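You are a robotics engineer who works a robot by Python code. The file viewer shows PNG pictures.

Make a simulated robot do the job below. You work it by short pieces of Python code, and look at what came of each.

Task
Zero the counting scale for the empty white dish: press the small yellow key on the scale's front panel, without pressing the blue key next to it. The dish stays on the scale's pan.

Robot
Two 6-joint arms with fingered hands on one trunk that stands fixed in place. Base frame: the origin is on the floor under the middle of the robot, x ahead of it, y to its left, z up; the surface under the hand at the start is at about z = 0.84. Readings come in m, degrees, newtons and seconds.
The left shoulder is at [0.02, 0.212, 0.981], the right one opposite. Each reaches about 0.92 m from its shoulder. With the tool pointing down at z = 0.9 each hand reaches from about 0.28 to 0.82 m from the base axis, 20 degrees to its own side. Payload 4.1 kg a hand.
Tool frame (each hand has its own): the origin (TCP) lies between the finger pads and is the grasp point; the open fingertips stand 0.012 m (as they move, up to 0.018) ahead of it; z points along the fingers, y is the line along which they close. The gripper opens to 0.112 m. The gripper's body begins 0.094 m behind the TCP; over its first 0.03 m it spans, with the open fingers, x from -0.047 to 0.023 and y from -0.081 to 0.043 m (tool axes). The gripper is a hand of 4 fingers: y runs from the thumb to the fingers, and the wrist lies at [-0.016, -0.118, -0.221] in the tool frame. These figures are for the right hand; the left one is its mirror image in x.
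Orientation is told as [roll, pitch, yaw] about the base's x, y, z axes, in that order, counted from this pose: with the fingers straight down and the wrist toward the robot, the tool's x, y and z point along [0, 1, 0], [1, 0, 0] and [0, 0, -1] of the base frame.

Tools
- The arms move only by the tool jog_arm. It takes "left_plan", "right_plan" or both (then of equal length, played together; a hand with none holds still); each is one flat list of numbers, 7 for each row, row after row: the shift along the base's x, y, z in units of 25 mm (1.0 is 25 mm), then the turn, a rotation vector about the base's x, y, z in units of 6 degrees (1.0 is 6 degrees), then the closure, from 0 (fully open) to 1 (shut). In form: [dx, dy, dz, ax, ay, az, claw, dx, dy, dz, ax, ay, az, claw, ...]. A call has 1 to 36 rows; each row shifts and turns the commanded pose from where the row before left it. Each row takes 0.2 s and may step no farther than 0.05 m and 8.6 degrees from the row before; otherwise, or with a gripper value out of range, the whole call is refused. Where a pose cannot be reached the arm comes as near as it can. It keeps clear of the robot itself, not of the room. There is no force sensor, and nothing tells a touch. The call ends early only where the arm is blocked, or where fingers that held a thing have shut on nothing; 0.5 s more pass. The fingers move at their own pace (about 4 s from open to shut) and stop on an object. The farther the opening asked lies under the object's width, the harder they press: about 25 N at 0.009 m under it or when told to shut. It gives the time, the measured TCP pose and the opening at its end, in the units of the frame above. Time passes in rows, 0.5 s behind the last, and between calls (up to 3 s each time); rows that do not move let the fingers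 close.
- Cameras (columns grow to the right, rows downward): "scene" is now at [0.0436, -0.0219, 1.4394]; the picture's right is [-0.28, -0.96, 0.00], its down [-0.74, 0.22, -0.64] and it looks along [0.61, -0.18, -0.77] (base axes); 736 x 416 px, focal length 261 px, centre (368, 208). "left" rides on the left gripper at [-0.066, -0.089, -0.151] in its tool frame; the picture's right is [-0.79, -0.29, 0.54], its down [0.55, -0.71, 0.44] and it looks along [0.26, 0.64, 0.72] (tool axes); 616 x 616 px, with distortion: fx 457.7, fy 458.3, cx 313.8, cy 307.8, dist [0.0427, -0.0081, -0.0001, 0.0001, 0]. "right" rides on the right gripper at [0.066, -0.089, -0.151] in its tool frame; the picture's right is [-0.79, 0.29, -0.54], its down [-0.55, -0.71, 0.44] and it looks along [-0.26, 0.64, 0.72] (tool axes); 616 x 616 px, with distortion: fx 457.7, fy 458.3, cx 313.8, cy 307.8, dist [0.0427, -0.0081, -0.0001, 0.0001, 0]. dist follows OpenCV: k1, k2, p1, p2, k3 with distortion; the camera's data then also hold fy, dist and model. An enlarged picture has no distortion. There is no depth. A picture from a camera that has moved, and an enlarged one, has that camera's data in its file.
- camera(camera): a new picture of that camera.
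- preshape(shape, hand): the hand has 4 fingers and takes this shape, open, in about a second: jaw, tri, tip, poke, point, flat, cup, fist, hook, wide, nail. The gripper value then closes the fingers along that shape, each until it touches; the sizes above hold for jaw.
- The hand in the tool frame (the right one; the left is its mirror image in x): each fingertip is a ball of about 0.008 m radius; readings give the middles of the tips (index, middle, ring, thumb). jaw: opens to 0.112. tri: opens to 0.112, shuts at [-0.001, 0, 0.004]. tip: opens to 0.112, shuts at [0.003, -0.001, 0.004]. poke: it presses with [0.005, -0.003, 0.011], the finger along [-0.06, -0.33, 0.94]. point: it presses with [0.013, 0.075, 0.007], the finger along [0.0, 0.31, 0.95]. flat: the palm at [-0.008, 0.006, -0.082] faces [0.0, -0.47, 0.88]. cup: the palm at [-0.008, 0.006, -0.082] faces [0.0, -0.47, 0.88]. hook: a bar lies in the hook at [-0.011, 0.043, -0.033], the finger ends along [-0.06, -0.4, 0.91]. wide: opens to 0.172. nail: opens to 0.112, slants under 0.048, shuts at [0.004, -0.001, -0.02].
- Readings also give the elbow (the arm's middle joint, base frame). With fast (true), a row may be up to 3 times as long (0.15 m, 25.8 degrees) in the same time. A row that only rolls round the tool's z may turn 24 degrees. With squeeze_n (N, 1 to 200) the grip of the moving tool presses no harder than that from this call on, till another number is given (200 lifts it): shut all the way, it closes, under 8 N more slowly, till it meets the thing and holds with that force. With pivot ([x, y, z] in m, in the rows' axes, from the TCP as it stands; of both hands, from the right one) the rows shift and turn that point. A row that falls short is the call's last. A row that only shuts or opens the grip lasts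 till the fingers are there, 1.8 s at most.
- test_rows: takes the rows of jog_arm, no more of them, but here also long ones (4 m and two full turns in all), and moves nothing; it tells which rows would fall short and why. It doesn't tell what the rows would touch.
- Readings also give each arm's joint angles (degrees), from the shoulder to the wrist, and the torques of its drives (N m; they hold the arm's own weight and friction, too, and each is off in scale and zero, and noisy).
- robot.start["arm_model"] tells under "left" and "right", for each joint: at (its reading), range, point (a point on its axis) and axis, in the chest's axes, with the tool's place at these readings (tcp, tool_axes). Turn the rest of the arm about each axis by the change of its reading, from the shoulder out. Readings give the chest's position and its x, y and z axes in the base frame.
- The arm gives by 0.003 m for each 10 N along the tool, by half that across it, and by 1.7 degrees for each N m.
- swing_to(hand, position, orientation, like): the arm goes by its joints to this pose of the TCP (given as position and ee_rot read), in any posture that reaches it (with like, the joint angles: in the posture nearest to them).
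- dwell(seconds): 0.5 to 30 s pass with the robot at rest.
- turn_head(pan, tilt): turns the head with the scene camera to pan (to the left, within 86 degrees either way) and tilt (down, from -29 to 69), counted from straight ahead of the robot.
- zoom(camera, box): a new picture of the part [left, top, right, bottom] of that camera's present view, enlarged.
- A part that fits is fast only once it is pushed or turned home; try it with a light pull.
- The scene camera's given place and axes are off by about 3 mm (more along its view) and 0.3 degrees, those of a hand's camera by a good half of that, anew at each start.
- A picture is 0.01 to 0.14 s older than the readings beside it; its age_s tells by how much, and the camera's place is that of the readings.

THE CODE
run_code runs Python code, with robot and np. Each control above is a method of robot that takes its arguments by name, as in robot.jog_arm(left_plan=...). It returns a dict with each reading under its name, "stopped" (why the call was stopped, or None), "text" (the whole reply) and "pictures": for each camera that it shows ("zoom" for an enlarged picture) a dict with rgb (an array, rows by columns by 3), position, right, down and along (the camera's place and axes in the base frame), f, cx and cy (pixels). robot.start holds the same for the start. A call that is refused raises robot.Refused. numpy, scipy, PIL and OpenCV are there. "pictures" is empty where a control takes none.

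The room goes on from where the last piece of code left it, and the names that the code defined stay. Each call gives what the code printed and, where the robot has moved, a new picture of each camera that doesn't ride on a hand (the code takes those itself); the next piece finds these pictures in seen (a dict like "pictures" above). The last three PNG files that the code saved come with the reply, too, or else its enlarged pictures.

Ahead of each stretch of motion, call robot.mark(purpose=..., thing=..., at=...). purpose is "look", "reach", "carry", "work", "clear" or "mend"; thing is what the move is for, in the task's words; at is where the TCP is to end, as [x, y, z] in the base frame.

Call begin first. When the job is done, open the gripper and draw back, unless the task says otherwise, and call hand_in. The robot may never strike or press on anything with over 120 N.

Request:
begin()

```text
The code runs in /workdir/runs/start0.
t: 0.0
left_position: [0.4587, 0.0714, 1.0953]
left_ee_rot: [0.0, 0.0, -14.3]
left_width: 0.1114
left_shape: jaw
left_fingertips: [[-0.0119, 0.063, 0.0043], [0.0109, 0.0639, 0.004], [0.0346, 0.0643, -0.0003], [0.0001, -0.0635, 0.0017]]
left_joint angles: [-38.6, 10.2, 0.0, 110.8, -43.5, 43.0, 46.4]
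left_joint torques: [-3.27, -7.76, 0.19, -7.29, -1.21, -0.78, 0.04]
left_elbow: [0.1, 0.2764, 1.341]
right_position: [0.5417, -0.3311, 1.0788]
right_ee_rot: [0.0, -0.1, -14.3]
right_width: 0.1117
right_shape: jaw
right_fingertips: [[0.0119, 0.0631, 0.0049], [-0.0112, 0.0643, 0.0043], [-0.0339, 0.0644, 0.0002], [0.0002, -0.0638, 0.0016]]
right_joint angles: [-7.5, 11.4, 0.0, 98.9, -45.7, 42.8, 42.1]
right_joint torques: [-4.58, -10.61, 0.39, -7.01, -1.25, -0.69, 0.06]
right_elbow: [0.1264, -0.3221, 1.3173]
chest position: [0.001, 0.0002, 0.9806]
chest axes: [[1.0, 0.0, 0.0], [0.0, 1.0, 0.0], [0.0, 0.0, 1.0]]
head pan, tilt: [-16.5, 50.2]
at 0 s; pictures: scene
```

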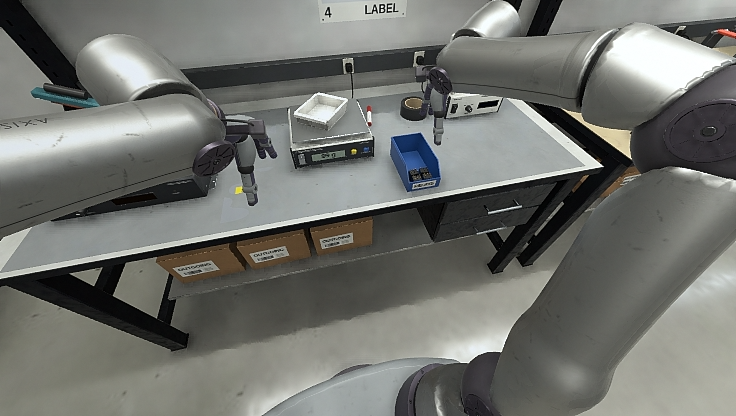

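```python
from PIL import Image
z=robot.zoom(camera="scene",box=[280,85,390,180])
p=z['pictures']['zoom']
print({k:v for k,v in p.items() if k!='rgb'}, p['rgb'].shape)
Image.fromarray(p['rgb']).save('z.png')
Z1=p
L0=robot.camera(camera='left')['pictures']['left']; R0=robot.camera(camera='right')['pictures']['right']
Image.fromarray(L0['rgb']).save('l.png');Image.fromarray(R0['rgb']).save('r.png')
print({k:v for k,v in L0.items() if k!='rgb'});print({k:v for k,v in R0.items() if k!='rgb'})
print(robot.start['arm_model'])
```

```text
{'position': array([ 0.0436, -0.0219,  1.4394]), 'right': array([-0.2846, -0.9586,  0.    ]), 'down': array([-0.737 ,  0.2188, -0.6395]), 'along': array([ 0.613 , -0.182 , -0.7688]), 'f': 1143.7, 'cx': 512.5, 'cy': 538.6, 'age_s': 0.022} (416, 736, 3)
{'position': array([0.3561, 0.0294, 1.2456]), 'right': array([-0.4723, -0.698 , -0.5382]), 'down': array([-0.5529,  0.7101, -0.4358]), 'along': array([ 0.6864,  0.0916, -0.7213]), 'f': 457.7, 'cx': 313.8, 'cy': 307.8, 'fy': 458.3, 'dist': array([ 0.0427, -0.0081, -0.0001,  0.0001,  0.    ]), 'model': 'radial', 'age_s': 0.047}
{'position': array([ 0.4702, -0.2476,  1.2287]), 'right': array([ 0.0851, -0.8385,  0.5383]), 'down': array([-0.8242, -0.3627, -0.4349]), 'along': array([ 0.5599, -0.4066, -0.722 ]), 'f': 457.7, 'cx': 313.8, 'cy': 307.8, 'fy': 458.3, 'dist': array([ 0.0427, -0.0081, -0.0001,  0.0001,  0.    ]), 'model': 'radial', 'age_s': 0.022}
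{'left': {'at': [-38.65, 10.18, 0.0, 110.84, -43.46, 43.01, 46.36], 'range': [[-129.0, 129.0], [-84.0, 118.0], [0.0, 0.0], [2.0, 147.0], [-164.0, 164.0], [-115.0, 115.0], [-172.0, 172.0]], 'point': [[0.02, 0.1566, -0.1514], [0.02, 0.2119, 0.0], [0.0354, 0.238, 0.1075], [0.0993, 0.2758, 0.3599], [0.1741, 0.2144, 0.3661], [0.3476, 0.1176, 0.336], [0.3884, 0.1072, 0.2801]], 'axis': [[0.0, 0.3429, 0.9394], [0.6245, 0.7336, -0.2678], [0.0, 0.0, 0.0], [0.6245, 0.7336, -0.2678], [-0.6693, 0.6795, 0.3005], [0.7302, 0.5268, 0.4352], [-0.5832, 0.1484, 0.7987]], 'slides': [False, False, False, False, False, False, False], 'tcp': [0.458, 0.0725, 0.1146], 'tool_axes': [[0.2462, 0.9692, -0.0004], [0.9692, -0.2462, -0.0001], [-0.0002, -0.0003, -1.0]]}, 'right': {'at': [-7.55, 11.36, 0.0, 98.91, -45.66, 42.77, 42.14], 'range': [[-129.0, 129.0], [-84.0, 118.0], [0.0, 0.0], [2.0, 147.0], [-164.0, 164.0], [-115.0, 115.0], [-172.0, 172.0]], 'point': [[0.02, -0.1566, -0.1514], [0.02, -0.2119, 0.0], [0.0418, -0.2467, 0.1038], [0.128, -0.3212, 0.341], [0.224, -0.3102, 0.3481], [0.4227, -0.3186, 0.3193], [0.4636, -0.329, 0.2634]], 'axis': [[0.0, 0.3429, -0.9394], [-0.1314, 0.9312, 0.3399], [0.0, 0.0, 0.0], [-0.1314, 0.9312, 0.3399], [0.93, 0.2345, -0.2832], [-0.3374, 0.8504, -0.4038], [0.5834, -0.1477, -0.7986]], 'slides': [False, False, False, False, False, False, False], 'tcp': [0.5414, -0.3316, 0.098], 'tool_axes': [[0.2455, 0.9694, 0.0001], [0.9694, -0.2455, 0.0], [0.0001, 0.0001, -1.0]]}}
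at 0 s; pictures: z.png, l.png, r.png
```

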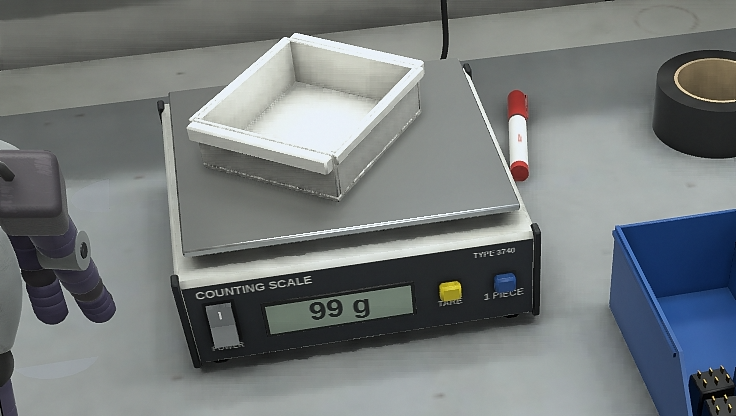

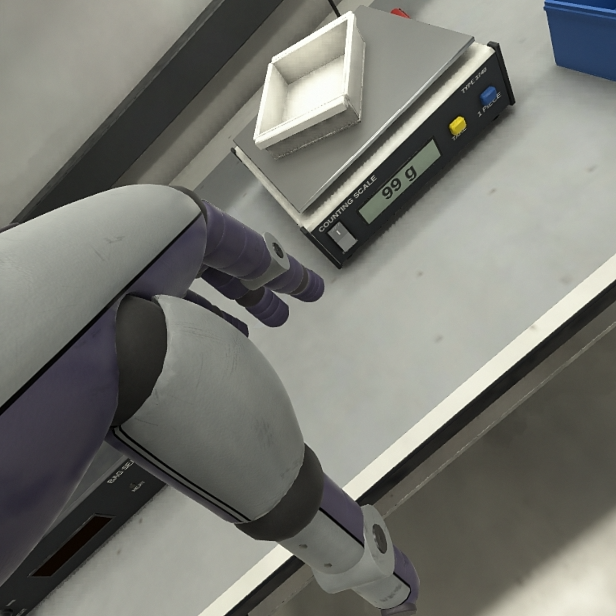

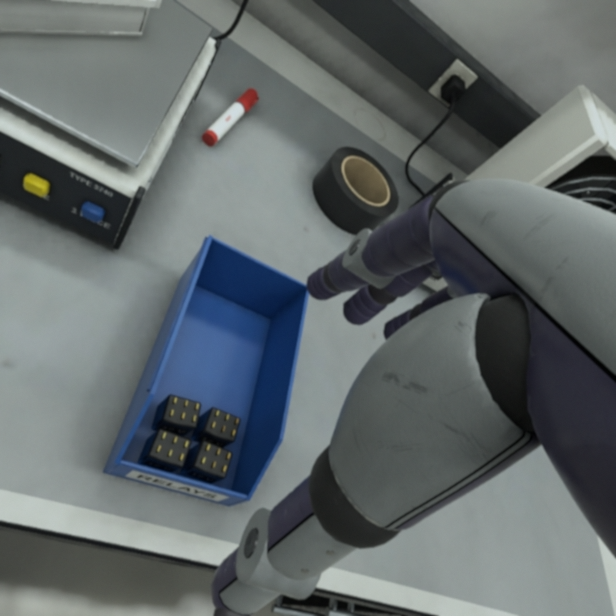

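```python
def zz(cam,box,name):
    p=robot.zoom(camera=cam,box=box)['pictures']['zoom']
    Image.fromarray(p['rgb']).save(name)
    print({k:v for k,v in p.items() if k!='rgb'}, p['rgb'].shape)
    return p
ZS=zz('scene',[320,135,385,170],'zs.png')
ZL=zz('left',[410,35,530,155],'zl.png')
ZR=zz('right',[0,125,155,280],'zr.png')
```

```text
{'position': array([ 0.0436, -0.0219,  1.4394]), 'right': array([-0.2846, -0.9586,  0.    ]), 'down': array([-0.737 ,  0.2188, -0.6395]), 'along': array([ 0.613 , -0.182 , -0.7688]), 'f': 2957.3, 'cx': 543.5, 'cy': 836.4, 'age_s': 0.022} (416, 736, 3)
{'position': array([0.3561, 0.0294, 1.2456]), 'right': array([-0.4723, -0.698 , -0.5382]), 'down': array([-0.5529,  0.7101, -0.4358]), 'along': array([ 0.6864,  0.0916, -0.7213]), 'f': 2376.6, 'cx': -491.8, 'cy': 1395.4, 'age_s': 0.047} (616, 616, 3)
{'position': array([ 0.4702, -0.2476,  1.2287]), 'right': array([ 0.0851, -0.8385,  0.5383]), 'down': array([-0.8242, -0.3627, -0.4349]), 'along': array([ 0.5599, -0.4066, -0.722 ]), 'f': 1838.8, 'cx': 1239.0, 'cy': 725.3, 'age_s': 0.022} (616, 616, 3)
at 0 s; pictures: zs.png, zl.png, zr.png
```

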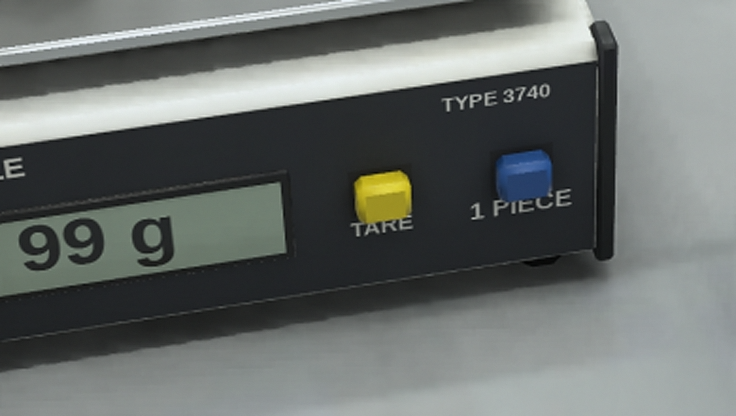

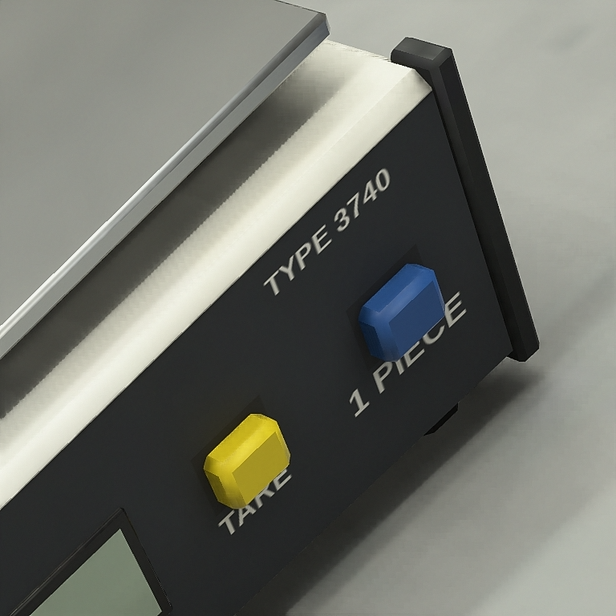

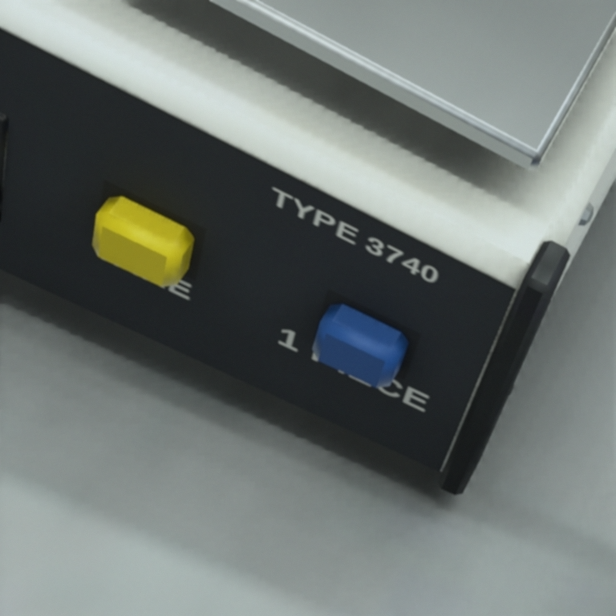

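```python
def ray(p,u,v):
    d=np.array(p['along'])+np.array(p['right'])*(u-p['cx'])/p['f']+np.array(p['down'])*(v-p['cy'])/p.get('fy',p['f'])
    return np.array(p['position']),d/np.linalg.norm(d)
def tri(obs):
    A=np.zeros((3,3));b=np.zeros(3);rs=[ray(*o) for o in obs]
    for o,d in rs:
        M=np.eye(3)-np.outer(d,d);A+=M;b+=M@o
    x=np.linalg.solve(A,b)
    return x,[round(1000*np.linalg.norm(np.cross(x-o,d)),1) for o,d in rs]
def proj(p,x):
    v=np.array(x)-p['position'];z=v@p['along']
    return np.array([p['cx']+p['f']*(v@p['right'])/z,p['cy']+p.get('fy',p['f'])*(v@p['down'])/z])
np.set_printoptions(precision=4,suppress=True)
pts={'yellow':[(386,205),(260,470),(131,256)],
'blue':[(527,185),(417,321),(349,359)],
'panelTR':[(596,61),(431,91),(516,289)],
'panelBR':[(594,248),(513,351),(441,470)],
'T':[(443,99),(264,283),(273,189)],
'E':[(571,205),(466,313),(425,410)],
'capbot':[(604,260),(524,361),(453,492)]}
P={}
for k,v in pts.items():
    P[k],r=tri([(ZS,*v[0]),(ZL,*v[1]),(ZR,*v[2])]);print(k,P[k],r, tri([(ZL,*v[1]),(ZR,*v[2])]))
print('pan',tri([(ZL,324,14),(ZR,538,155)]))
ZL2=zz('left',[285,130,445,290],'zl2.png')
ZS2=zz('scene',[285,135,350,172],'zs2.png')
```

```text
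yellow [ 0.7374 -0.1772  0.8805] [np.float64(1.7), np.float64(1.2), np.float64(0.8)] (array([ 0.7381, -0.1764,  0.8795]), [np.float64(0.4), np.float64(0.4)])
blue [ 0.7357 -0.2206  0.8797] [np.float64(1.6), np.float64(1.0), np.float64(0.9)] (array([ 0.7362, -0.2198,  0.8791]), [np.float64(0.5), np.float64(0.5)])
panelTR [ 0.7438 -0.2447  0.9138] [np.float64(1.2), np.float64(0.7), np.float64(0.6)] (array([ 0.744 , -0.2442,  0.9135]), [np.float64(0.2), np.float64(0.2)])
panelBR [ 0.7438 -0.245   0.844 ] [np.float64(1.3), np.float64(0.8), np.float64(0.7)] (array([ 0.7441, -0.2444,  0.8434]), [np.float64(0.4), np.float64(0.4)])
T [ 0.7445 -0.1976  0.9097] [np.float64(1.6), np.float64(1.0), np.float64(0.7)] (array([ 0.745 , -0.1968,  0.9091]), [np.float64(0.2), np.float64(0.2)])
E [ 0.7441 -0.2373  0.8624] [np.float64(1.4), np.float64(0.8), np.float64(0.9)] (array([ 0.7443, -0.2366,  0.8621]), [np.float64(0.4), np.float64(0.4)])
capbot [ 0.7457 -0.2489  0.8363] [np.float64(1.5), np.float64(1.1), np.float64(0.7)] (array([ 0.7462, -0.2484,  0.8353]), [np.float64(0.4), np.float64(0.4)])
pan (array([ 0.7604, -0.2383,  0.9343]), [np.float64(0.6), np.float64(0.6)])
{'position': array([0.3561, 0.0294, 1.2456]), 'right': array([-0.4723, -0.698 , -0.5382]), 'down': array([-0.5529,  0.7101, -0.4358]), 'along': array([ 0.6864,  0.0916, -0.7213]), 'f': 1768.4, 'cx': 111.0, 'cy': 682.8, 'age_s': 0.047} (616, 616, 3)
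{'position': array([ 0.0436, -0.0219,  1.4394]), 'right': array([-0.2846, -0.9586,  0.    ]), 'down': array([-0.737 ,  0.2188, -0.6395]), 'along': array([ 0.613 , -0.182 , -0.7688]), 'f': 2936.5, 'cx': 935.8, 'cy': 820.8, 'age_s': 0.022} (416, 736, 3)
at 0 s; pictures: zl2.png, zs2.png
```

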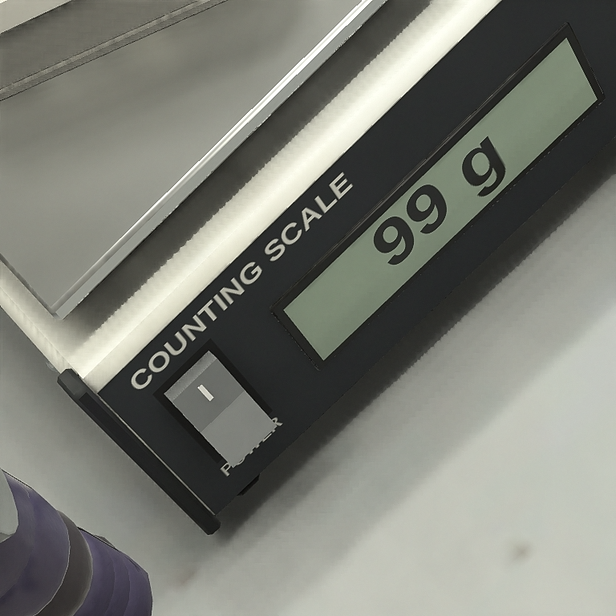

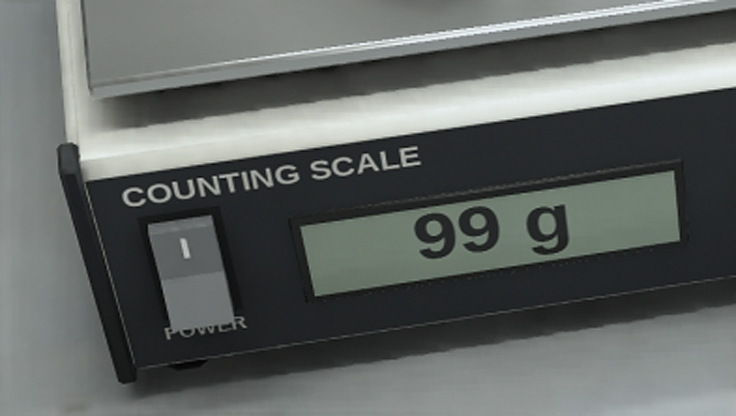

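```python
print('TL',tri([(ZS2,88,182),(ZL2,97,393)]))
print('BL',tri([(ZS2,138,368),(ZL2,215,512)]))
print('I',tri([(ZS2,185,248),(ZL2,206,393)]))
print('disp',tri([(ZS2,300,226),(ZL2,284,310)]),tri([(ZS2,674,170),(ZL2,567,37)]),tri([(ZS2,681,239),(ZL2,598,98)]),tri([(ZS2,314,296),(ZL2,323,360)]))
import cv2
def und(p,u,v):
    K=np.array([[p['f'],0,p['cx']],[0,p['fy'],p['cy']],[0,0,1]])
    q=cv2.undistortPoints(np.array([[[u,v]]],float),K,p['dist'],P=K)[0,0]
    return (p,q[0],q[1])
S0=robot.start['pictures']['scene']
print('bin back-left top',tri([(S0,391,137),und(R0,209,237),und(L0,545,1)]))
print('bin back-right top',tri([(S0,421,132),und(R0,308,288)]))
print('bin front-left',tri([(S0,406,186),und(R0,107,465)]))
print('bin mid-left',tri([(Z1,676,353),und(R0,149,390)]))
def onz(o,z):
    a,d=ray(*o);return a+d*(z-a[2])/d[2]
for uv in [(100,256),(300,222),(500,188),(600,169)]: print('edge',onz((S0,*uv),0.835))
for uv in [(205,196),(215,182),(90,215),(238,190)]: print('sealer',onz((S0,*uv),0.835))
Z3=zz('scene',[150,60,520,270],'z3.png')
print(robot.start.keys())
```

```text
TL (array([0.7704, 0.0187, 0.9037]), [np.float64(0.8), np.float64(0.8)])
BL (array([0.7654, 0.0186, 0.8374]), [np.float64(0.5), np.float64(0.5)])
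I (array([ 0.7528, -0.0039,  0.8881]), [np.float64(0.7), np.float64(0.7)])
disp (array([ 0.7561, -0.0377,  0.8859]), [np.float64(0.7), np.float64(0.7)]) (array([ 0.7506, -0.1496,  0.8857]), [np.float64(0.6), np.float64(0.6)]) (array([ 0.7511, -0.15  ,  0.8589]), [np.float64(0.7), np.float64(0.7)]) (array([ 0.7564, -0.0376,  0.8593]), [np.float64(0.6), np.float64(0.6)])
bin back-left top (array([ 0.7445, -0.3123,  0.9102]), [np.float64(0.6), np.float64(1.0), np.float64(0.6)])
bin back-right top (array([ 0.7264, -0.412 ,  0.9225]), [np.float64(0.4), np.float64(0.4)])
bin front-left (array([ 0.5504, -0.2963,  0.8665]), [np.float64(2.2), np.float64(2.2)])
bin mid-left (array([ 0.5919, -0.3025,  0.9125]), [np.float64(0.4), np.float64(0.4)])
edge [0.5684 0.5521 0.835 ]
edge [0.531  0.0378 0.835 ]
edge [ 0.4849 -0.5955  0.835 ]
edge [ 0.4657 -0.9789  0.835 ]
sealer [0.7175 0.3101 0.835 ]
sealer [0.7748 0.2847 0.835 ]
sealer [0.7328 0.6272 0.835 ]
sealer [0.7153 0.2116 0.835 ]
{'position': array([ 0.0436, -0.0219,  1.4394]), 'right': array([-0.2846, -0.9586,  0.    ]), 'down': array([-0.737 ,  0.2188, -0.6395]), 'along': array([ 0.613 , -0.182 , -0.7688]), 'f': 517.4, 'cx': 433.4, 'cy': 293.2, 'age_s': 0.022} (416, 736, 3)
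dict_keys(['stopped', 'text', 't', 'left_position', 'left_ee_rot', 'left_width', 'left_shape', 'left_fingertips', 'left_joint angles', 'left_joint torques', 'left_elbow', 'right_position', 'right_ee_rot', 'right_width', 'right_shape', 'right_fingertips', 'right_joint angles', 'right_joint torques', 'right_elbow', 'chest position', 'chest axes', 'head pan, tilt', 'pictures', 'arm_model'])
at 0 s; pictures: z3.png
```

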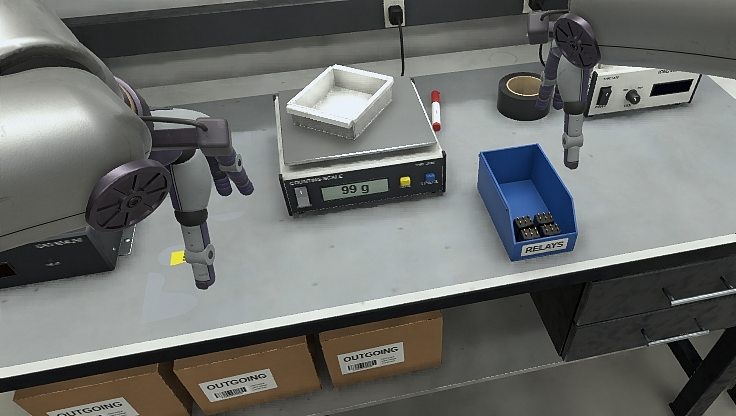

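```python
from scipy.spatial.transform import Rotation as Rot
a=onz((ZS2,88,182),0.9138);b=onz((ZS,596,61),0.9138);print(a,b,np.degrees(np.arctan2(a[0]-b[0],a[1]-b[1])))
a=onz((ZL2,97,393),0.9138);b=onz((ZL,431,91),0.9138);print(a,b,np.degrees(np.arctan2(a[0]-b[0],a[1]-b[1])))
B=np.array([[0,1,0],[1,0,0],[0,0,-1.]]).T
def Rm(rpy): return Rot.from_euler('xyz',rpy,degrees=True).as_matrix()@B
print(Rm([0,0,-14.3]).T, Rm([0,-35,-3.5]).T)
def rows_from(poses,p0,R0_,claw=0):
    out=[]
    for p,R in poses:
        out+=list((p-p0)/0.025)+list(Rot.from_matrix(R@R0_.T).as_rotvec(degrees=True)/6)+[claw]
        p0,R0_=p,R
    return [float(x) for x in out]
def line(p0,Ra,p1,Rb,n,ease=True):
    rv=Rot.from_matrix(Rb@Ra.T).as_rotvec()
    out=[]
    for i in range(1,n+1):
        s=i/n
        if ease: s=s*s*(3-2*s)
        out.append((p0+(p1-p0)*s,Rot.from_rotvec(rv*s).as_matrix()@Ra))
    return out
p0=np.array(robot.start['right_position']);Ra=Rm(robot.start['right_ee_rot'])
key=np.array([0.7377,-0.1768,0.880])
for th in (25,35,45):
    Rb=Rm([0,-th,-3.5]);p1=key-Rb@np.array([0.013,0.075,0.007])
    print(th,p1,'wrist',p1+Rb@np.array([-0.016,-0.118,-0.221]),'cam',p1+Rb@np.array([0.066,-0.089,-0.151]))
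    print(robot.test_rows(right_plan=rows_from(line(p0,Ra,p1,Rb,12),p0,Ra))['text'])
Z4=zz('scene',[390,0,560,160],'z4.png')
Z5=zz('scene',[60,20,300,215],'z5.png')
```

```text
[0.7577 0.0175 0.9138] [ 0.7441 -0.2461  0.9138] 2.9442521214965987
[0.7573 0.0195 0.9138] [ 0.7433 -0.2439  0.9138] 3.052591167803372
[[ 0.247  0.969  0.   ]
 [ 0.969 -0.247  0.   ]
 [ 0.     0.    -1.   ]] [[ 0.061   0.9981 -0.    ]
 [ 0.8176 -0.05    0.5736]
 [ 0.5725 -0.035  -0.8192]]
25 [ 0.6661 -0.1854  0.8546] wrist [ 0.4652 -0.1892  1.0051] cam [ 0.5259 -0.1107  0.9539]
every row is in reach
right fingertips at the last pose, as now bent (base frame): [[0.725, -0.178, 0.877], [0.725, -0.201, 0.878], [0.721, -0.223, 0.881], [0.608, -0.183, 0.826]]
35 [ 0.6716 -0.1858  0.8427] wrist [ 0.4476 -0.1881  0.9561] cam [ 0.5164 -0.1102  0.9154]
right hand would fall short: row 9, 10, 12 (row 9: joint 4 at its end (1 is at the shoulder); short by 0.032 m and 4.0 degrees; another posture of the arm reaches the last pose)
right fingertips at the last pose, as now bent (base frame): [[0.726, -0.177, 0.876], [0.726, -0.2, 0.876], [0.722, -0.223, 0.879], [0.62, -0.183, 0.805]]
45 [ 0.679  -0.1862  0.8319] wrist [ 0.4388 -0.1876  0.9047] cam [ 0.5137 -0.11    0.8758]
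right hand would fall short: row 7, 8, 9, 10, 11 (row 7: joint 4 at its end (1 is at the shoulder); short by 0.01 m and 2.0 degrees; another posture of the arm reaches the last pose)
right fingertips at the last pose, as now bent (base frame): [[0.727, -0.178, 0.873], [0.726, -0.201, 0.874], [0.722, -0.223, 0.877], [0.635, -0.184, 0.785]]
{'position': array([ 0.0436, -0.0219,  1.4394]), 'right': array([-0.2846, -0.9586,  0.    ]), 'down': array([-0.737 ,  0.2188, -0.6395]), 'along': array([ 0.613 , -0.182 , -0.7688]), 'f': 679.1, 'cx': 89.8, 'cy': 540.8, 'age_s': 0.022} (416, 736, 3)
{'position': array([ 0.0436, -0.0219,  1.4394]), 'right': array([-0.2846, -0.9586,  0.    ]), 'down': array([-0.737 ,  0.2188, -0.6395]), 'along': array([ 0.613 , -0.182 , -0.7688]), 'f': 557.2, 'cx': 769.1, 'cy': 401.1, 'age_s': 0.022} (416, 736, 3)
at 0 s; pictures: scene, z4.png, z5.png
```

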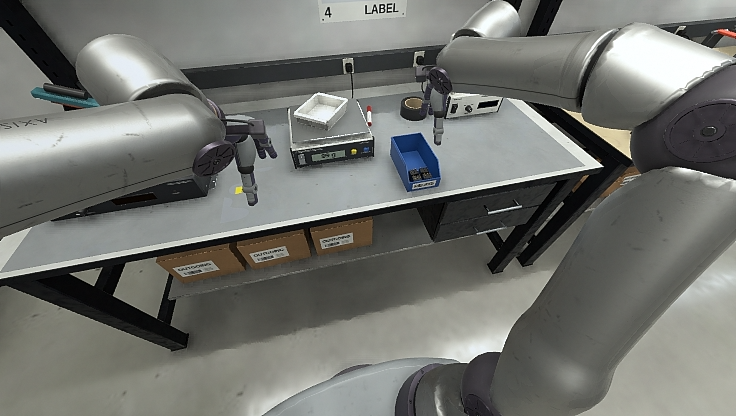

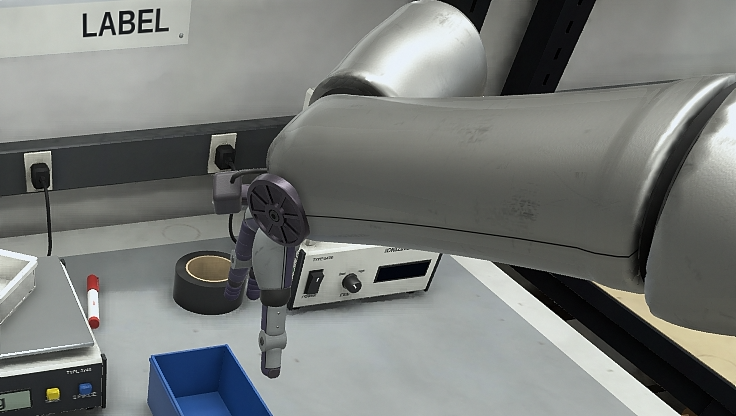

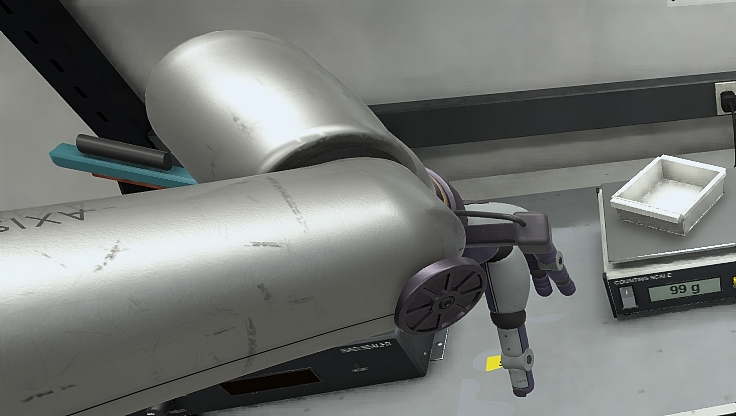

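```python
from scipy.optimize import least_squares
AM=robot.start['arm_model'];CH=np.array(robot.start['chest position'])
def fk(h,q):
    m=AM[h];R=np.eye(3);t=np.zeros(3);pts=[]
    for i in range(7):
        ax=np.array(m['axis'][i]);pt=np.array(m['point'][i])
        pts.append(R@pt+t+CH)
        if np.linalg.norm(ax)<.5: continue
        Ri=Rot.from_rotvec(ax/np.linalg.norm(ax)*np.radians(q[i]-m['at'][i])).as_matrix()
        t=t+R@(pt-Ri@pt);R=R@Ri
    return R@np.array(m['tcp'])+t+CH,R@np.array(m['tool_axes']).T,np.array(pts)
def ik(h,p,R,q0):
    def f(q):
        a,b,_=fk(h,q)
        return np.r_[(a-p)*10,Rot.from_matrix(b@R.T).as_rotvec(),q[2]*1e-3]
    r=least_squares(f,q0);return r.x,np.linalg.norm(r.fun)
for h in ('right','left'):
  ph=np.array(robot.start[h+'_position']);Rh=Rm(robot.start[h+'_ee_rot'])
  for yaw in ((-15,-3,10,20) if h=='right' else (-3,-15,-30)):
    for th in (20,25,30,35,45):
        Rb=Rm([0,-th,yaw]);p1=key-Rb@np.array([0.013*(1 if h=='right' else -1),0.075,0.007])
        q=np.array(AM[h]['at']);mx=0
        for p,R in line(ph,Rh,p1,Rb,25,False):
            qn,e=ik(h,p,R,q);mx=max(mx,abs(qn-q).max());q=qn
        pp=fk(h,q)[2]
        print(h,yaw,th,q.round(0),round(e,4),round(mx,1),'elb',pp[3].round(2),'w',pp[5].round(3))
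```

```text
right -15 20 [  -5.   43.   -0.  113. -140.   45.  142.] 0.0 5.9 elb [ 0.3  -0.27  1.22] w [ 0.479 -0.138  1.028]
right -15 25 [  -4.   45.    0.  115. -147.   52.  148.] 0.0 6.8 elb [ 0.31 -0.28  1.21] w [ 0.468 -0.135  1.005]
right -15 30 [  -2.   47.   -0.  116. -152.   59.  152.] 0.0 7.9 elb [ 0.32 -0.28  1.2 ] w [ 0.458 -0.133  0.981]
right -15 35 [  -1.   50.   -0.  117. -157.   66.  155.] 0.0 8.9 elb [ 0.33 -0.28  1.18] w [ 0.451 -0.131  0.956]
right -15 45 [   1.   57.   -0.  116. -164.   81.  159.] 0.0 10.9 elb [ 0.35 -0.28  1.14] w [ 0.442 -0.128  0.905]
right -3 20 [   3.   41.    0.  111. -160.   33.  146.] 0.0 7.3 elb [ 0.29 -0.31  1.22] w [ 0.477 -0.193  1.028]
right -3 25 [   4.   42.   -0.  113. -168.   40.  152.] 0.0 8.5 elb [ 0.3  -0.32  1.21] w [ 0.465 -0.192  1.005]
right -3 30 [   6.   45.   -0.  114. -173.   48.  156.] 0.0 9.7 elb [ 0.31 -0.32  1.2 ] w [ 0.455 -0.192  0.981]
right -3 35 [   7.   47.   -0.  115. -177.   56.  158.] 0.0 10.9 elb [ 0.32 -0.32  1.18] w [ 0.447 -0.191  0.956]
right -3 45 [   9.   54.   -0.  114. -184.   71.  161.] 0.0 13.2 elb [ 0.34 -0.33  1.14] w [ 0.438 -0.191  0.905]
right 10 20 [  10.   40.    0.   99. -200.   16.  171.] 0.0 10.7 elb [ 0.28 -0.34  1.21] w [ 0.487 -0.251  1.028]
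right 10 25 [  11.   41.    0.  102. -201.   25.  171.] 0.0 12.2 elb [ 0.29 -0.35  1.2 ] w [ 0.475 -0.253  1.005]
right 10 30 [  13.   43.    0.  104. -202.   34.  171.] 0.0 13.6 elb [ 0.3  -0.35  1.19] w [ 0.466 -0.255  0.981]
right 10 35 [  14.   46.   -0.  106. -204.   43.  171.] 0.0 15.0 elb [ 0.3  -0.36  1.18] w [ 0.458 -0.256  0.956]
right 10 45 [  17.   52.    0.  106. -207.   59.  170.] 0.0 17.7 elb [ 0.32 -0.37  1.14] w [ 0.449 -0.258  0.905]
right 20 20 [   0.   40.   -0.  102. -378.  -15.  350.] 0.0 144.5 elb [ 0.29 -0.3   1.23] w [ 0.504 -0.293  1.028]
right 20 25 [  11.   42.    0.   88. -252.   17.  217.] 0.0 108.1 elb [ 0.29 -0.35  1.2 ] w [ 0.493 -0.298  1.005]
right 20 30 [   3.   43.    0.  109. -382.  -34.  350.] 0.0 91.7 elb [ 0.3  -0.31  1.21] w [ 0.483 -0.301  0.981]
right 20 35 [  17.   46.    0.   94. -231.   35.  192.] 0.0 35.6 elb [ 0.3  -0.37  1.17] w [ 0.476 -0.304  0.956]
right 20 45 [  20.   52.   -0.   95. -227.   51.  185.] 0.0 35.3 elb [ 0.32 -0.38  1.13] w [ 0.468 -0.307  0.905]
left -3 20 [ -34.   65.   -0.   86. -115.   41.  125.] 0.0 5.2 elb [0.31 0.07 1.17] w [ 0.48  -0.134  1.029]
left -3 25 [ -33.   66.   -0.   88. -125.   45.  134.] 0.0 6.0 elb [0.32 0.07 1.16] w [ 0.468 -0.133  1.005]
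left -3 30 [ -32.   67.    0.   90. -133.   50.  140.] 0.0 6.9 elb [0.32 0.07 1.15] w [ 0.458 -0.133  0.981]
left -3 35 [ -31.   70.   -0.   90. -139.   56.  145.] 0.0 7.9 elb [0.33 0.07 1.14] w [ 0.45  -0.132  0.956]
left -3 45 [ -29.   75.    0.   89. -149.   68.  151.] 0.0 9.8 elb [0.34 0.06 1.1 ] w [ 0.442 -0.132  0.905]
left -15 20 [ -27.   61.   -0.   89. -134.   29.  129.] 0.0 5.7 elb [0.33 0.11 1.17] w [ 0.495 -0.081  1.029]
left -15 25 [ -26.   62.    0.   91. -145.   35.  140.] 0.0 6.9 elb [0.33 0.12 1.16] w [ 0.483 -0.078  1.005]
left -15 30 [ -25.   64.   -0.   92. -154.   41.  146.] 0.0 8.1 elb [0.34 0.12 1.15] w [ 0.473 -0.076  0.981]
left -15 35 [ -24.   66.    0.   92. -160.   47.  151.] 0.0 9.2 elb [0.35 0.12 1.14] w [ 0.466 -0.074  0.956]
left -15 45 [ -22.   71.    0.   91. -168.   60.  157.] 0.0 11.3 elb [0.36 0.11 1.11] w [ 0.457 -0.071  0.905]
left -30 20 [ -19.   60.    0.   81. -168.   10.  147.] 0.0 7.4 elb [0.34 0.16 1.16] w [ 0.528 -0.022  1.029]
left -30 25 [ -18.   61.    0.   82. -182.   16.  160.] 0.0 9.1 elb [0.35 0.17 1.16] w [ 0.517 -0.016  1.005]
left -30 30 [ -17.   62.   -0.   83. -188.   24.  165.] 0.0 10.6 elb [0.35 0.17 1.15] w [ 0.509 -0.011  0.981]
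left -30 35 [ -16.   64.    0.   85. -192.   32.  167.] 0.0 11.9 elb [0.36 0.17 1.14] w [ 0.502 -0.007  0.956]
left -30 45 [ -14.   69.   -0.   85. -196.   47.  169.] 0.0 14.5 elb [0.37 0.17 1.1 ] w [ 0.494 -0.002  0.905]
at 0 s; pictures: none, as the robot has not moved
```

```python
Rb=Rm([0,-30,-14.3]);nrm=np.array([np.cos(np.radians(-3)),np.sin(np.radians(-3)),0])
pre=key-0.03*nrm-Rb@np.array([0.013,0.075,0.007])
robot.mark(purpose="reach",thing="small yellow key on the scale's front panel",at=[float(x) for x in pre])
r=robot.preshape(shape="point",hand="right")
print(r['text'])
R1=robot.camera(camera='right')['pictures']['right'];Image.fromarray(R1['rgb']).save('r.png')
Z4=zz('scene',[390,50,500,160],'z4.png')
```

```text
t: 1.6
left_position: [0.4587, 0.0714, 1.0953]
left_ee_rot: [0.0, 0.0, -14.3]
left_width: 0.1114
left_shape: jaw
left_fingertips: [[-0.0119, 0.063, 0.0043], [0.0109, 0.0639, 0.004], [0.0346, 0.0643, -0.0003], [0.0001, -0.0635, 0.0017]]
left_joint angles: [-38.6, 10.2, 0.0, 110.8, -43.5, 43.0, 46.4]
left_joint torques: [-3.05, -7.8, 0.36, -7.39, -1.22, -0.76, 0.07]
left_elbow: [0.1, 0.2764, 1.341]
right_position: [0.5416, -0.3311, 1.0788]
right_ee_rot: [0.0, -0.1, -14.3]
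right_width: 0.0
right_shape: point
right_fingertips: [[0.0123, 0.073, -0.0024], [-0.0102, -0.0231, -0.0445], [-0.0268, -0.025, -0.0479], [0.0208, 0.0375, -0.0309]]
right_joint angles: [-7.6, 11.4, 0.0, 98.9, -45.7, 42.8, 42.2]
right_joint torques: [-4.56, -10.88, 0.14, -7.17, -1.24, -0.66, 0.05]
right_elbow: [0.1264, -0.3221, 1.3173]
chest position: [0.001, 0.0002, 0.9806]
chest axes: [[1.0, 0.0, 0.0], [0.0, 1.0, 0.0], [0.0, 0.0, 1.0]]
head pan, tilt: [-16.5, 50.2]
{'position': array([ 0.0436, -0.0219,  1.4394]), 'right': array([-0.2846, -0.9586,  0.    ]), 'down': array([-0.737 ,  0.2188, -0.6395]), 'along': array([ 0.613 , -0.182 , -0.7688]), 'f': 987.7, 'cx': 76.8, 'cy': 597.5, 'age_s': 0.022} (416, 736, 3)
at 2 s; pictures: scene, r.png, z4.png
```

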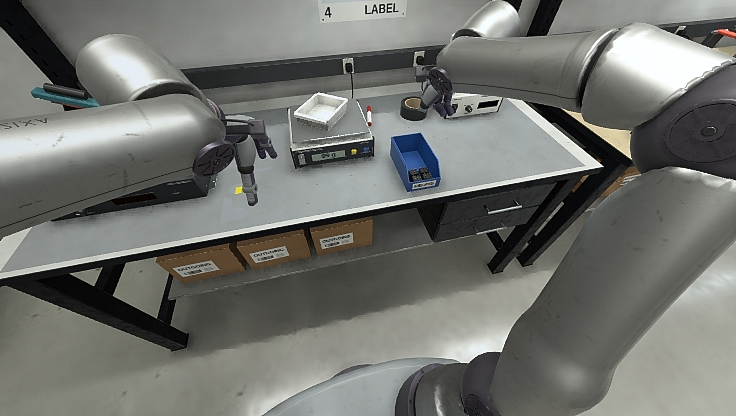

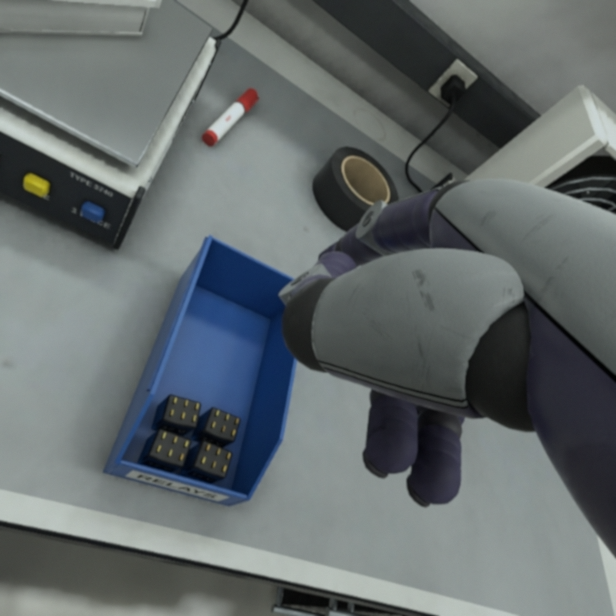

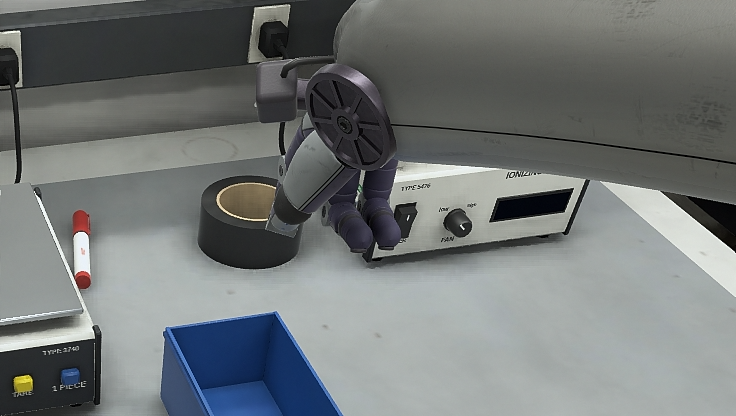

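```python
tip=np.array(r['right_fingertips'][0])
p0=np.array(r['right_position']);Ra=Rm(r['right_ee_rot'])
Rb=Rm([0,-31,-14.3])
pre=key-0.028*nrm-Rb@tip
N=16;rv=Rot.from_matrix(Rb@Ra.T).as_rotvec();poses=[]
sm=lambda s:(lambda u:u*u*(3-2*u))(min(1,max(0,s)))
for i in range(1,N+1):
    s=i/N
    w=np.array([sm(s),sm(s/0.85),sm(s)])
    poses.append((p0+(pre-p0)*w,Rot.from_rotvec(rv*sm(s)).as_matrix()@Ra))
plan=rows_from(poses,p0,Ra)
t=robot.test_rows(right_plan=plan)['text'];print(pre,t)
if t.startswith('every row'):
    robot.mark(purpose="reach",thing="small yellow key on the scale's front panel",at=[float(x) for x in pre])
    r=robot.jog_arm(right_plan=plan);print(r['stopped']);print(r['text'])
    def tips(r): return np.array(r['right_position'])+np.array(r['right_fingertips'])@Rm(r['right_ee_rot']).T
    print(tips(r))
    ZS3=zz('scene',[310,130,400,190],'zs.png')
    ZL3=zz('left',[390,60,560,230],'zl.png')
    ZR3=zz('right',[170,130,430,390],'zr.png')
```

```text
[ 0.6473 -0.1721  0.8403] every row is in reach
right fingertips at the last pose, as now bent (base frame): [[0.711, -0.175, 0.88], [0.603, -0.173, 0.867], [0.595, -0.187, 0.869], [0.668, -0.157, 0.886]]
None
t: 5.3
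left_position: [0.4587, 0.0714, 1.0954]
left_ee_rot: [0.0, 0.0, -14.3]
left_width: 0.1114
left_shape: jaw
left_fingertips: [[-0.0119, 0.063, 0.0043], [0.0109, 0.0639, 0.004], [0.0346, 0.0643, -0.0003], [0.0001, -0.0635, 0.0017]]
left_joint angles: [-38.6, 10.2, 0.0, 110.8, -43.5, 43.0, 46.4]
left_joint torques: [-3.13, -7.88, 0.04, -7.59, -1.19, -0.74, 0.04]
left_elbow: [0.1, 0.2764, 1.341]
right_position: [0.6464, -0.1725, 0.8408]
right_ee_rot: [-0.2, -30.9, -14.4]
right_width: 0.1055
right_shape: point
right_fingertips: [[0.0124, 0.0722, -0.0014], [-0.0107, -0.0233, -0.0507], [-0.0267, -0.0276, -0.0572], [0.0197, 0.034, -0.0285]]
right_joint angles: [-1.6, 47.3, 0.0, 121.0, -155.4, 63.4, 154.7]
right_joint torques: [-5.99, -16.48, 0.35, -3.5, -0.61, 1.32, 0.14]
right_elbow: [0.3174, -0.2785, 1.1951]
right joints allow a turn about the tool's z of: [30.0, -10.0]
chest position: [0.001, 0.0002, 0.9806]
chest axes: [[1.0, 0.0, 0.0], [0.0, 1.0, 0.0], [0.0, 0.0, 1.0]]
head pan, tilt: [-16.5, 50.2]
[[ 0.7088 -0.1757  0.879 ]
 [ 0.5992 -0.1712  0.8724]
 [ 0.5884 -0.185   0.8758]
 [ 0.6654 -0.1569  0.8827]]
{'position': array([ 0.0435, -0.0219,  1.4394]), 'right': array([-0.2846, -0.9586,  0.    ]), 'down': array([-0.737 ,  0.2188, -0.6395]), 'along': array([ 0.613 , -0.182 , -0.7688]), 'f': 1810.8, 'cx': 458.1, 'cy': 540.8, 'age_s': 0.022} (416, 736, 3)
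{'position': array([0.3561, 0.0294, 1.2457]), 'right': array([-0.4723, -0.698 , -0.5382]), 'down': array([-0.5528,  0.7101, -0.4359]), 'along': array([ 0.6865,  0.0916, -0.7212]), 'f': 1679.5, 'cx': -276.3, 'cy': 897.0, 'age_s': 0.048} (616, 616, 3)
{'position': array([ 0.5129, -0.0724,  0.9241]), 'right': array([-0.2273, -0.7597,  0.6093]), 'down': array([-0.5121, -0.4389, -0.7383]), 'along': array([ 0.8283, -0.4798, -0.2892]), 'f': 1088.7, 'cx': 340.4, 'cy': 420.3, 'age_s': 0.022} (616, 616, 3)
at 5 s; pictures: scene, zs.png, zl.png, zr.png
```

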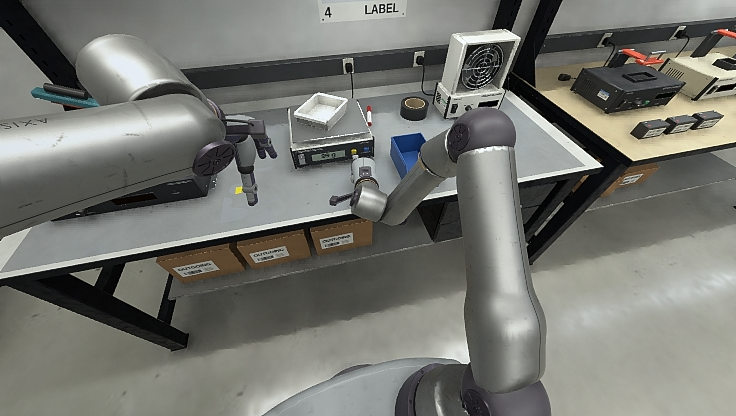

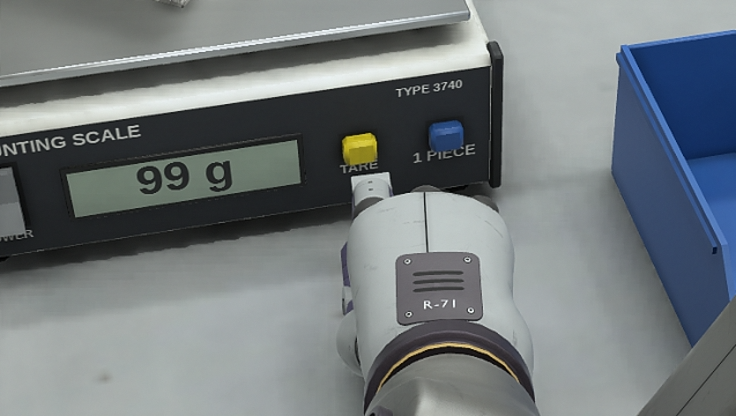

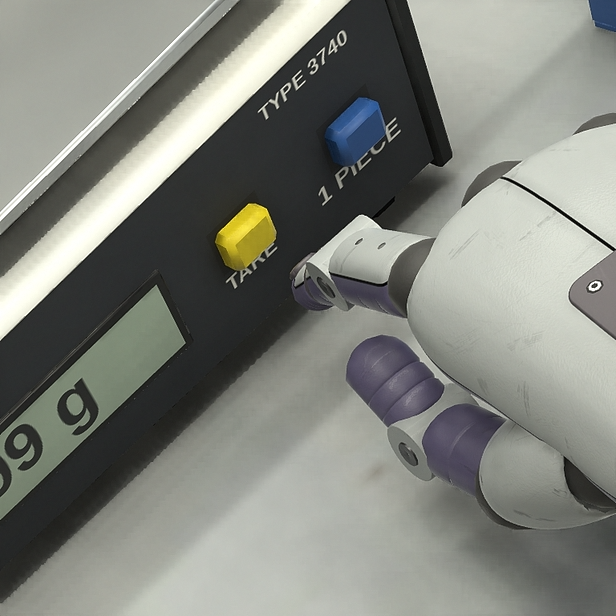

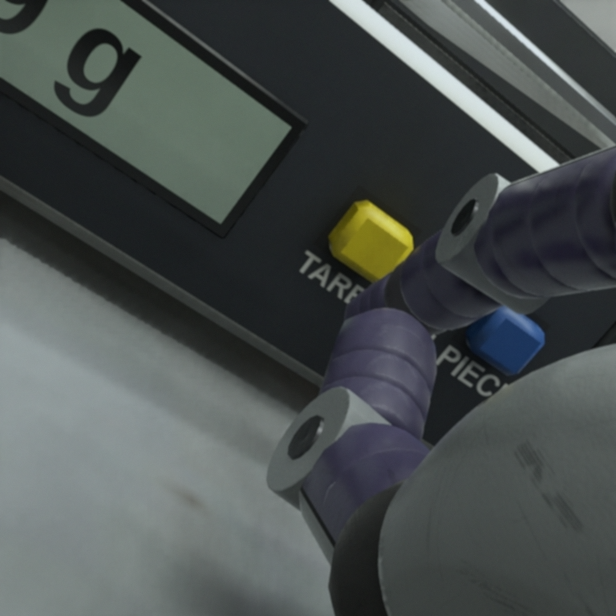

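```python
T=tips(r)
for n,p in (('S',ZS3),('L',ZL3),('R',ZR3)):
    print(n,'key',proj(p,key),'idx',proj(p,T[0]),'thumb',proj(p,T[3]))
print('key',tri([(ZL,260,470),(ZR,131,256),(ZR3,376,246)]))
print('key',tri([(ZL,260,470),(ZR3,376,246)]))
print('pip',tri([(ZL3,326,289),(ZR3,465,216)]))
from PIL import ImageDraw
for n,p in (('l',ZL3),('r',ZR3)):
    im=Image.fromarray(p['rgb']);d=ImageDraw.Draw(im)
    for x,c in ((T[0],'red'),(T[3],'cyan'),(key-0.008*nrm,'lime')):
        u,v=proj(p,x);rr=0.008*p['f']/((x-p['position'])@p['along'])
        d.ellipse([u-rr,v-rr,u+rr,v+rr],outline=c)
    im.save(n+'o.png')
```

```text
S key [357.5369 156.0602] idx [370.555  194.6934] thumb [354.8444 254.4081]
L key [255.6199 240.9963] idx [322.5284 274.4504] thumb [382.6827 363.973 ]
R key [346.2819 259.6927] idx [371.8944 315.1693] thumb [366.6061 356.9504]
key (array([ 0.7328, -0.1764,  0.886 ]), [np.float64(3.2), np.float64(1.4), np.float64(2.2)])
key (array([ 0.7279, -0.1735,  0.8881]), [np.float64(2.1), np.float64(2.1)])
pip (array([ 0.674 , -0.1571,  0.9096]), [np.float64(1.9), np.float64(1.9)])
at 5 s; pictures: lo.png, ro.png
```

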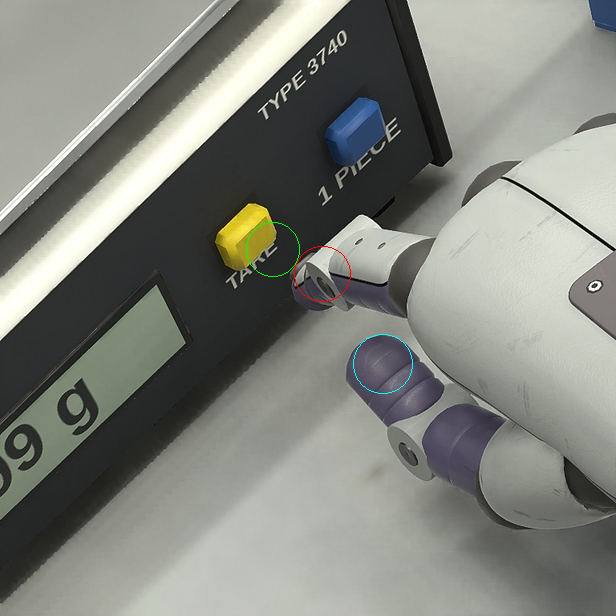

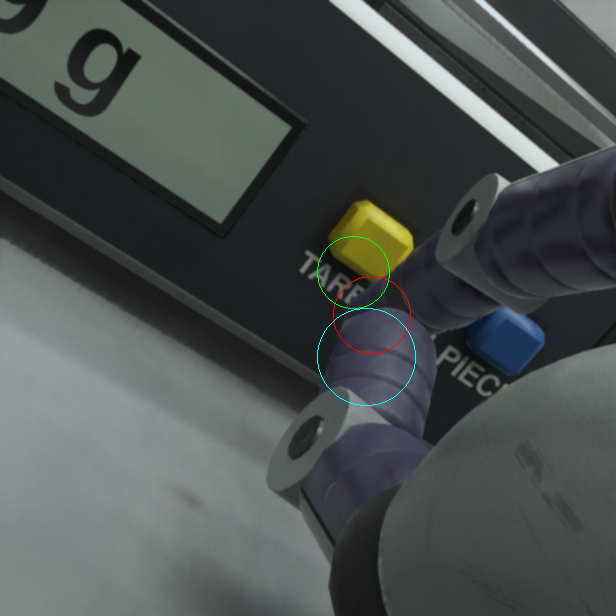

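```python
RA=zz('right',[0,0,460,460],'ra.png')
RB=zz('right',[275,190,405,320],'rb.png')
LB=zz('left',[435,100,540,205],'lb.png')
```

```text
{'position': array([ 0.5129, -0.0724,  0.9241]), 'right': array([-0.2273, -0.7597,  0.6093]), 'down': array([-0.5121, -0.4389, -0.7383]), 'along': array([ 0.8283, -0.4798, -0.2892]), 'f': 621.7, 'cx': 418.4, 'cy': 410.3, 'age_s': 0.022} (616, 616, 3)
{'position': array([ 0.5129, -0.0724,  0.9241]), 'right': array([-0.2273, -0.7597,  0.6093]), 'down': array([-0.5121, -0.4389, -0.7383]), 'along': array([ 0.8283, -0.4798, -0.2892]), 'f': 2172.1, 'cx': 184.0, 'cy': 557.2, 'age_s': 0.022} (616, 616, 3)
{'position': array([0.3561, 0.0294, 1.2457]), 'right': array([-0.4723, -0.698 , -0.5382]), 'down': array([-0.5528,  0.7101, -0.4359]), 'along': array([ 0.6865,  0.0916, -0.7212]), 'f': 2716.8, 'cx': -711.2, 'cy': 1218.1, 'age_s': 0.048} (616, 616, 3)
at 5 s; pictures: ra.png, rb.png, lb.png
```

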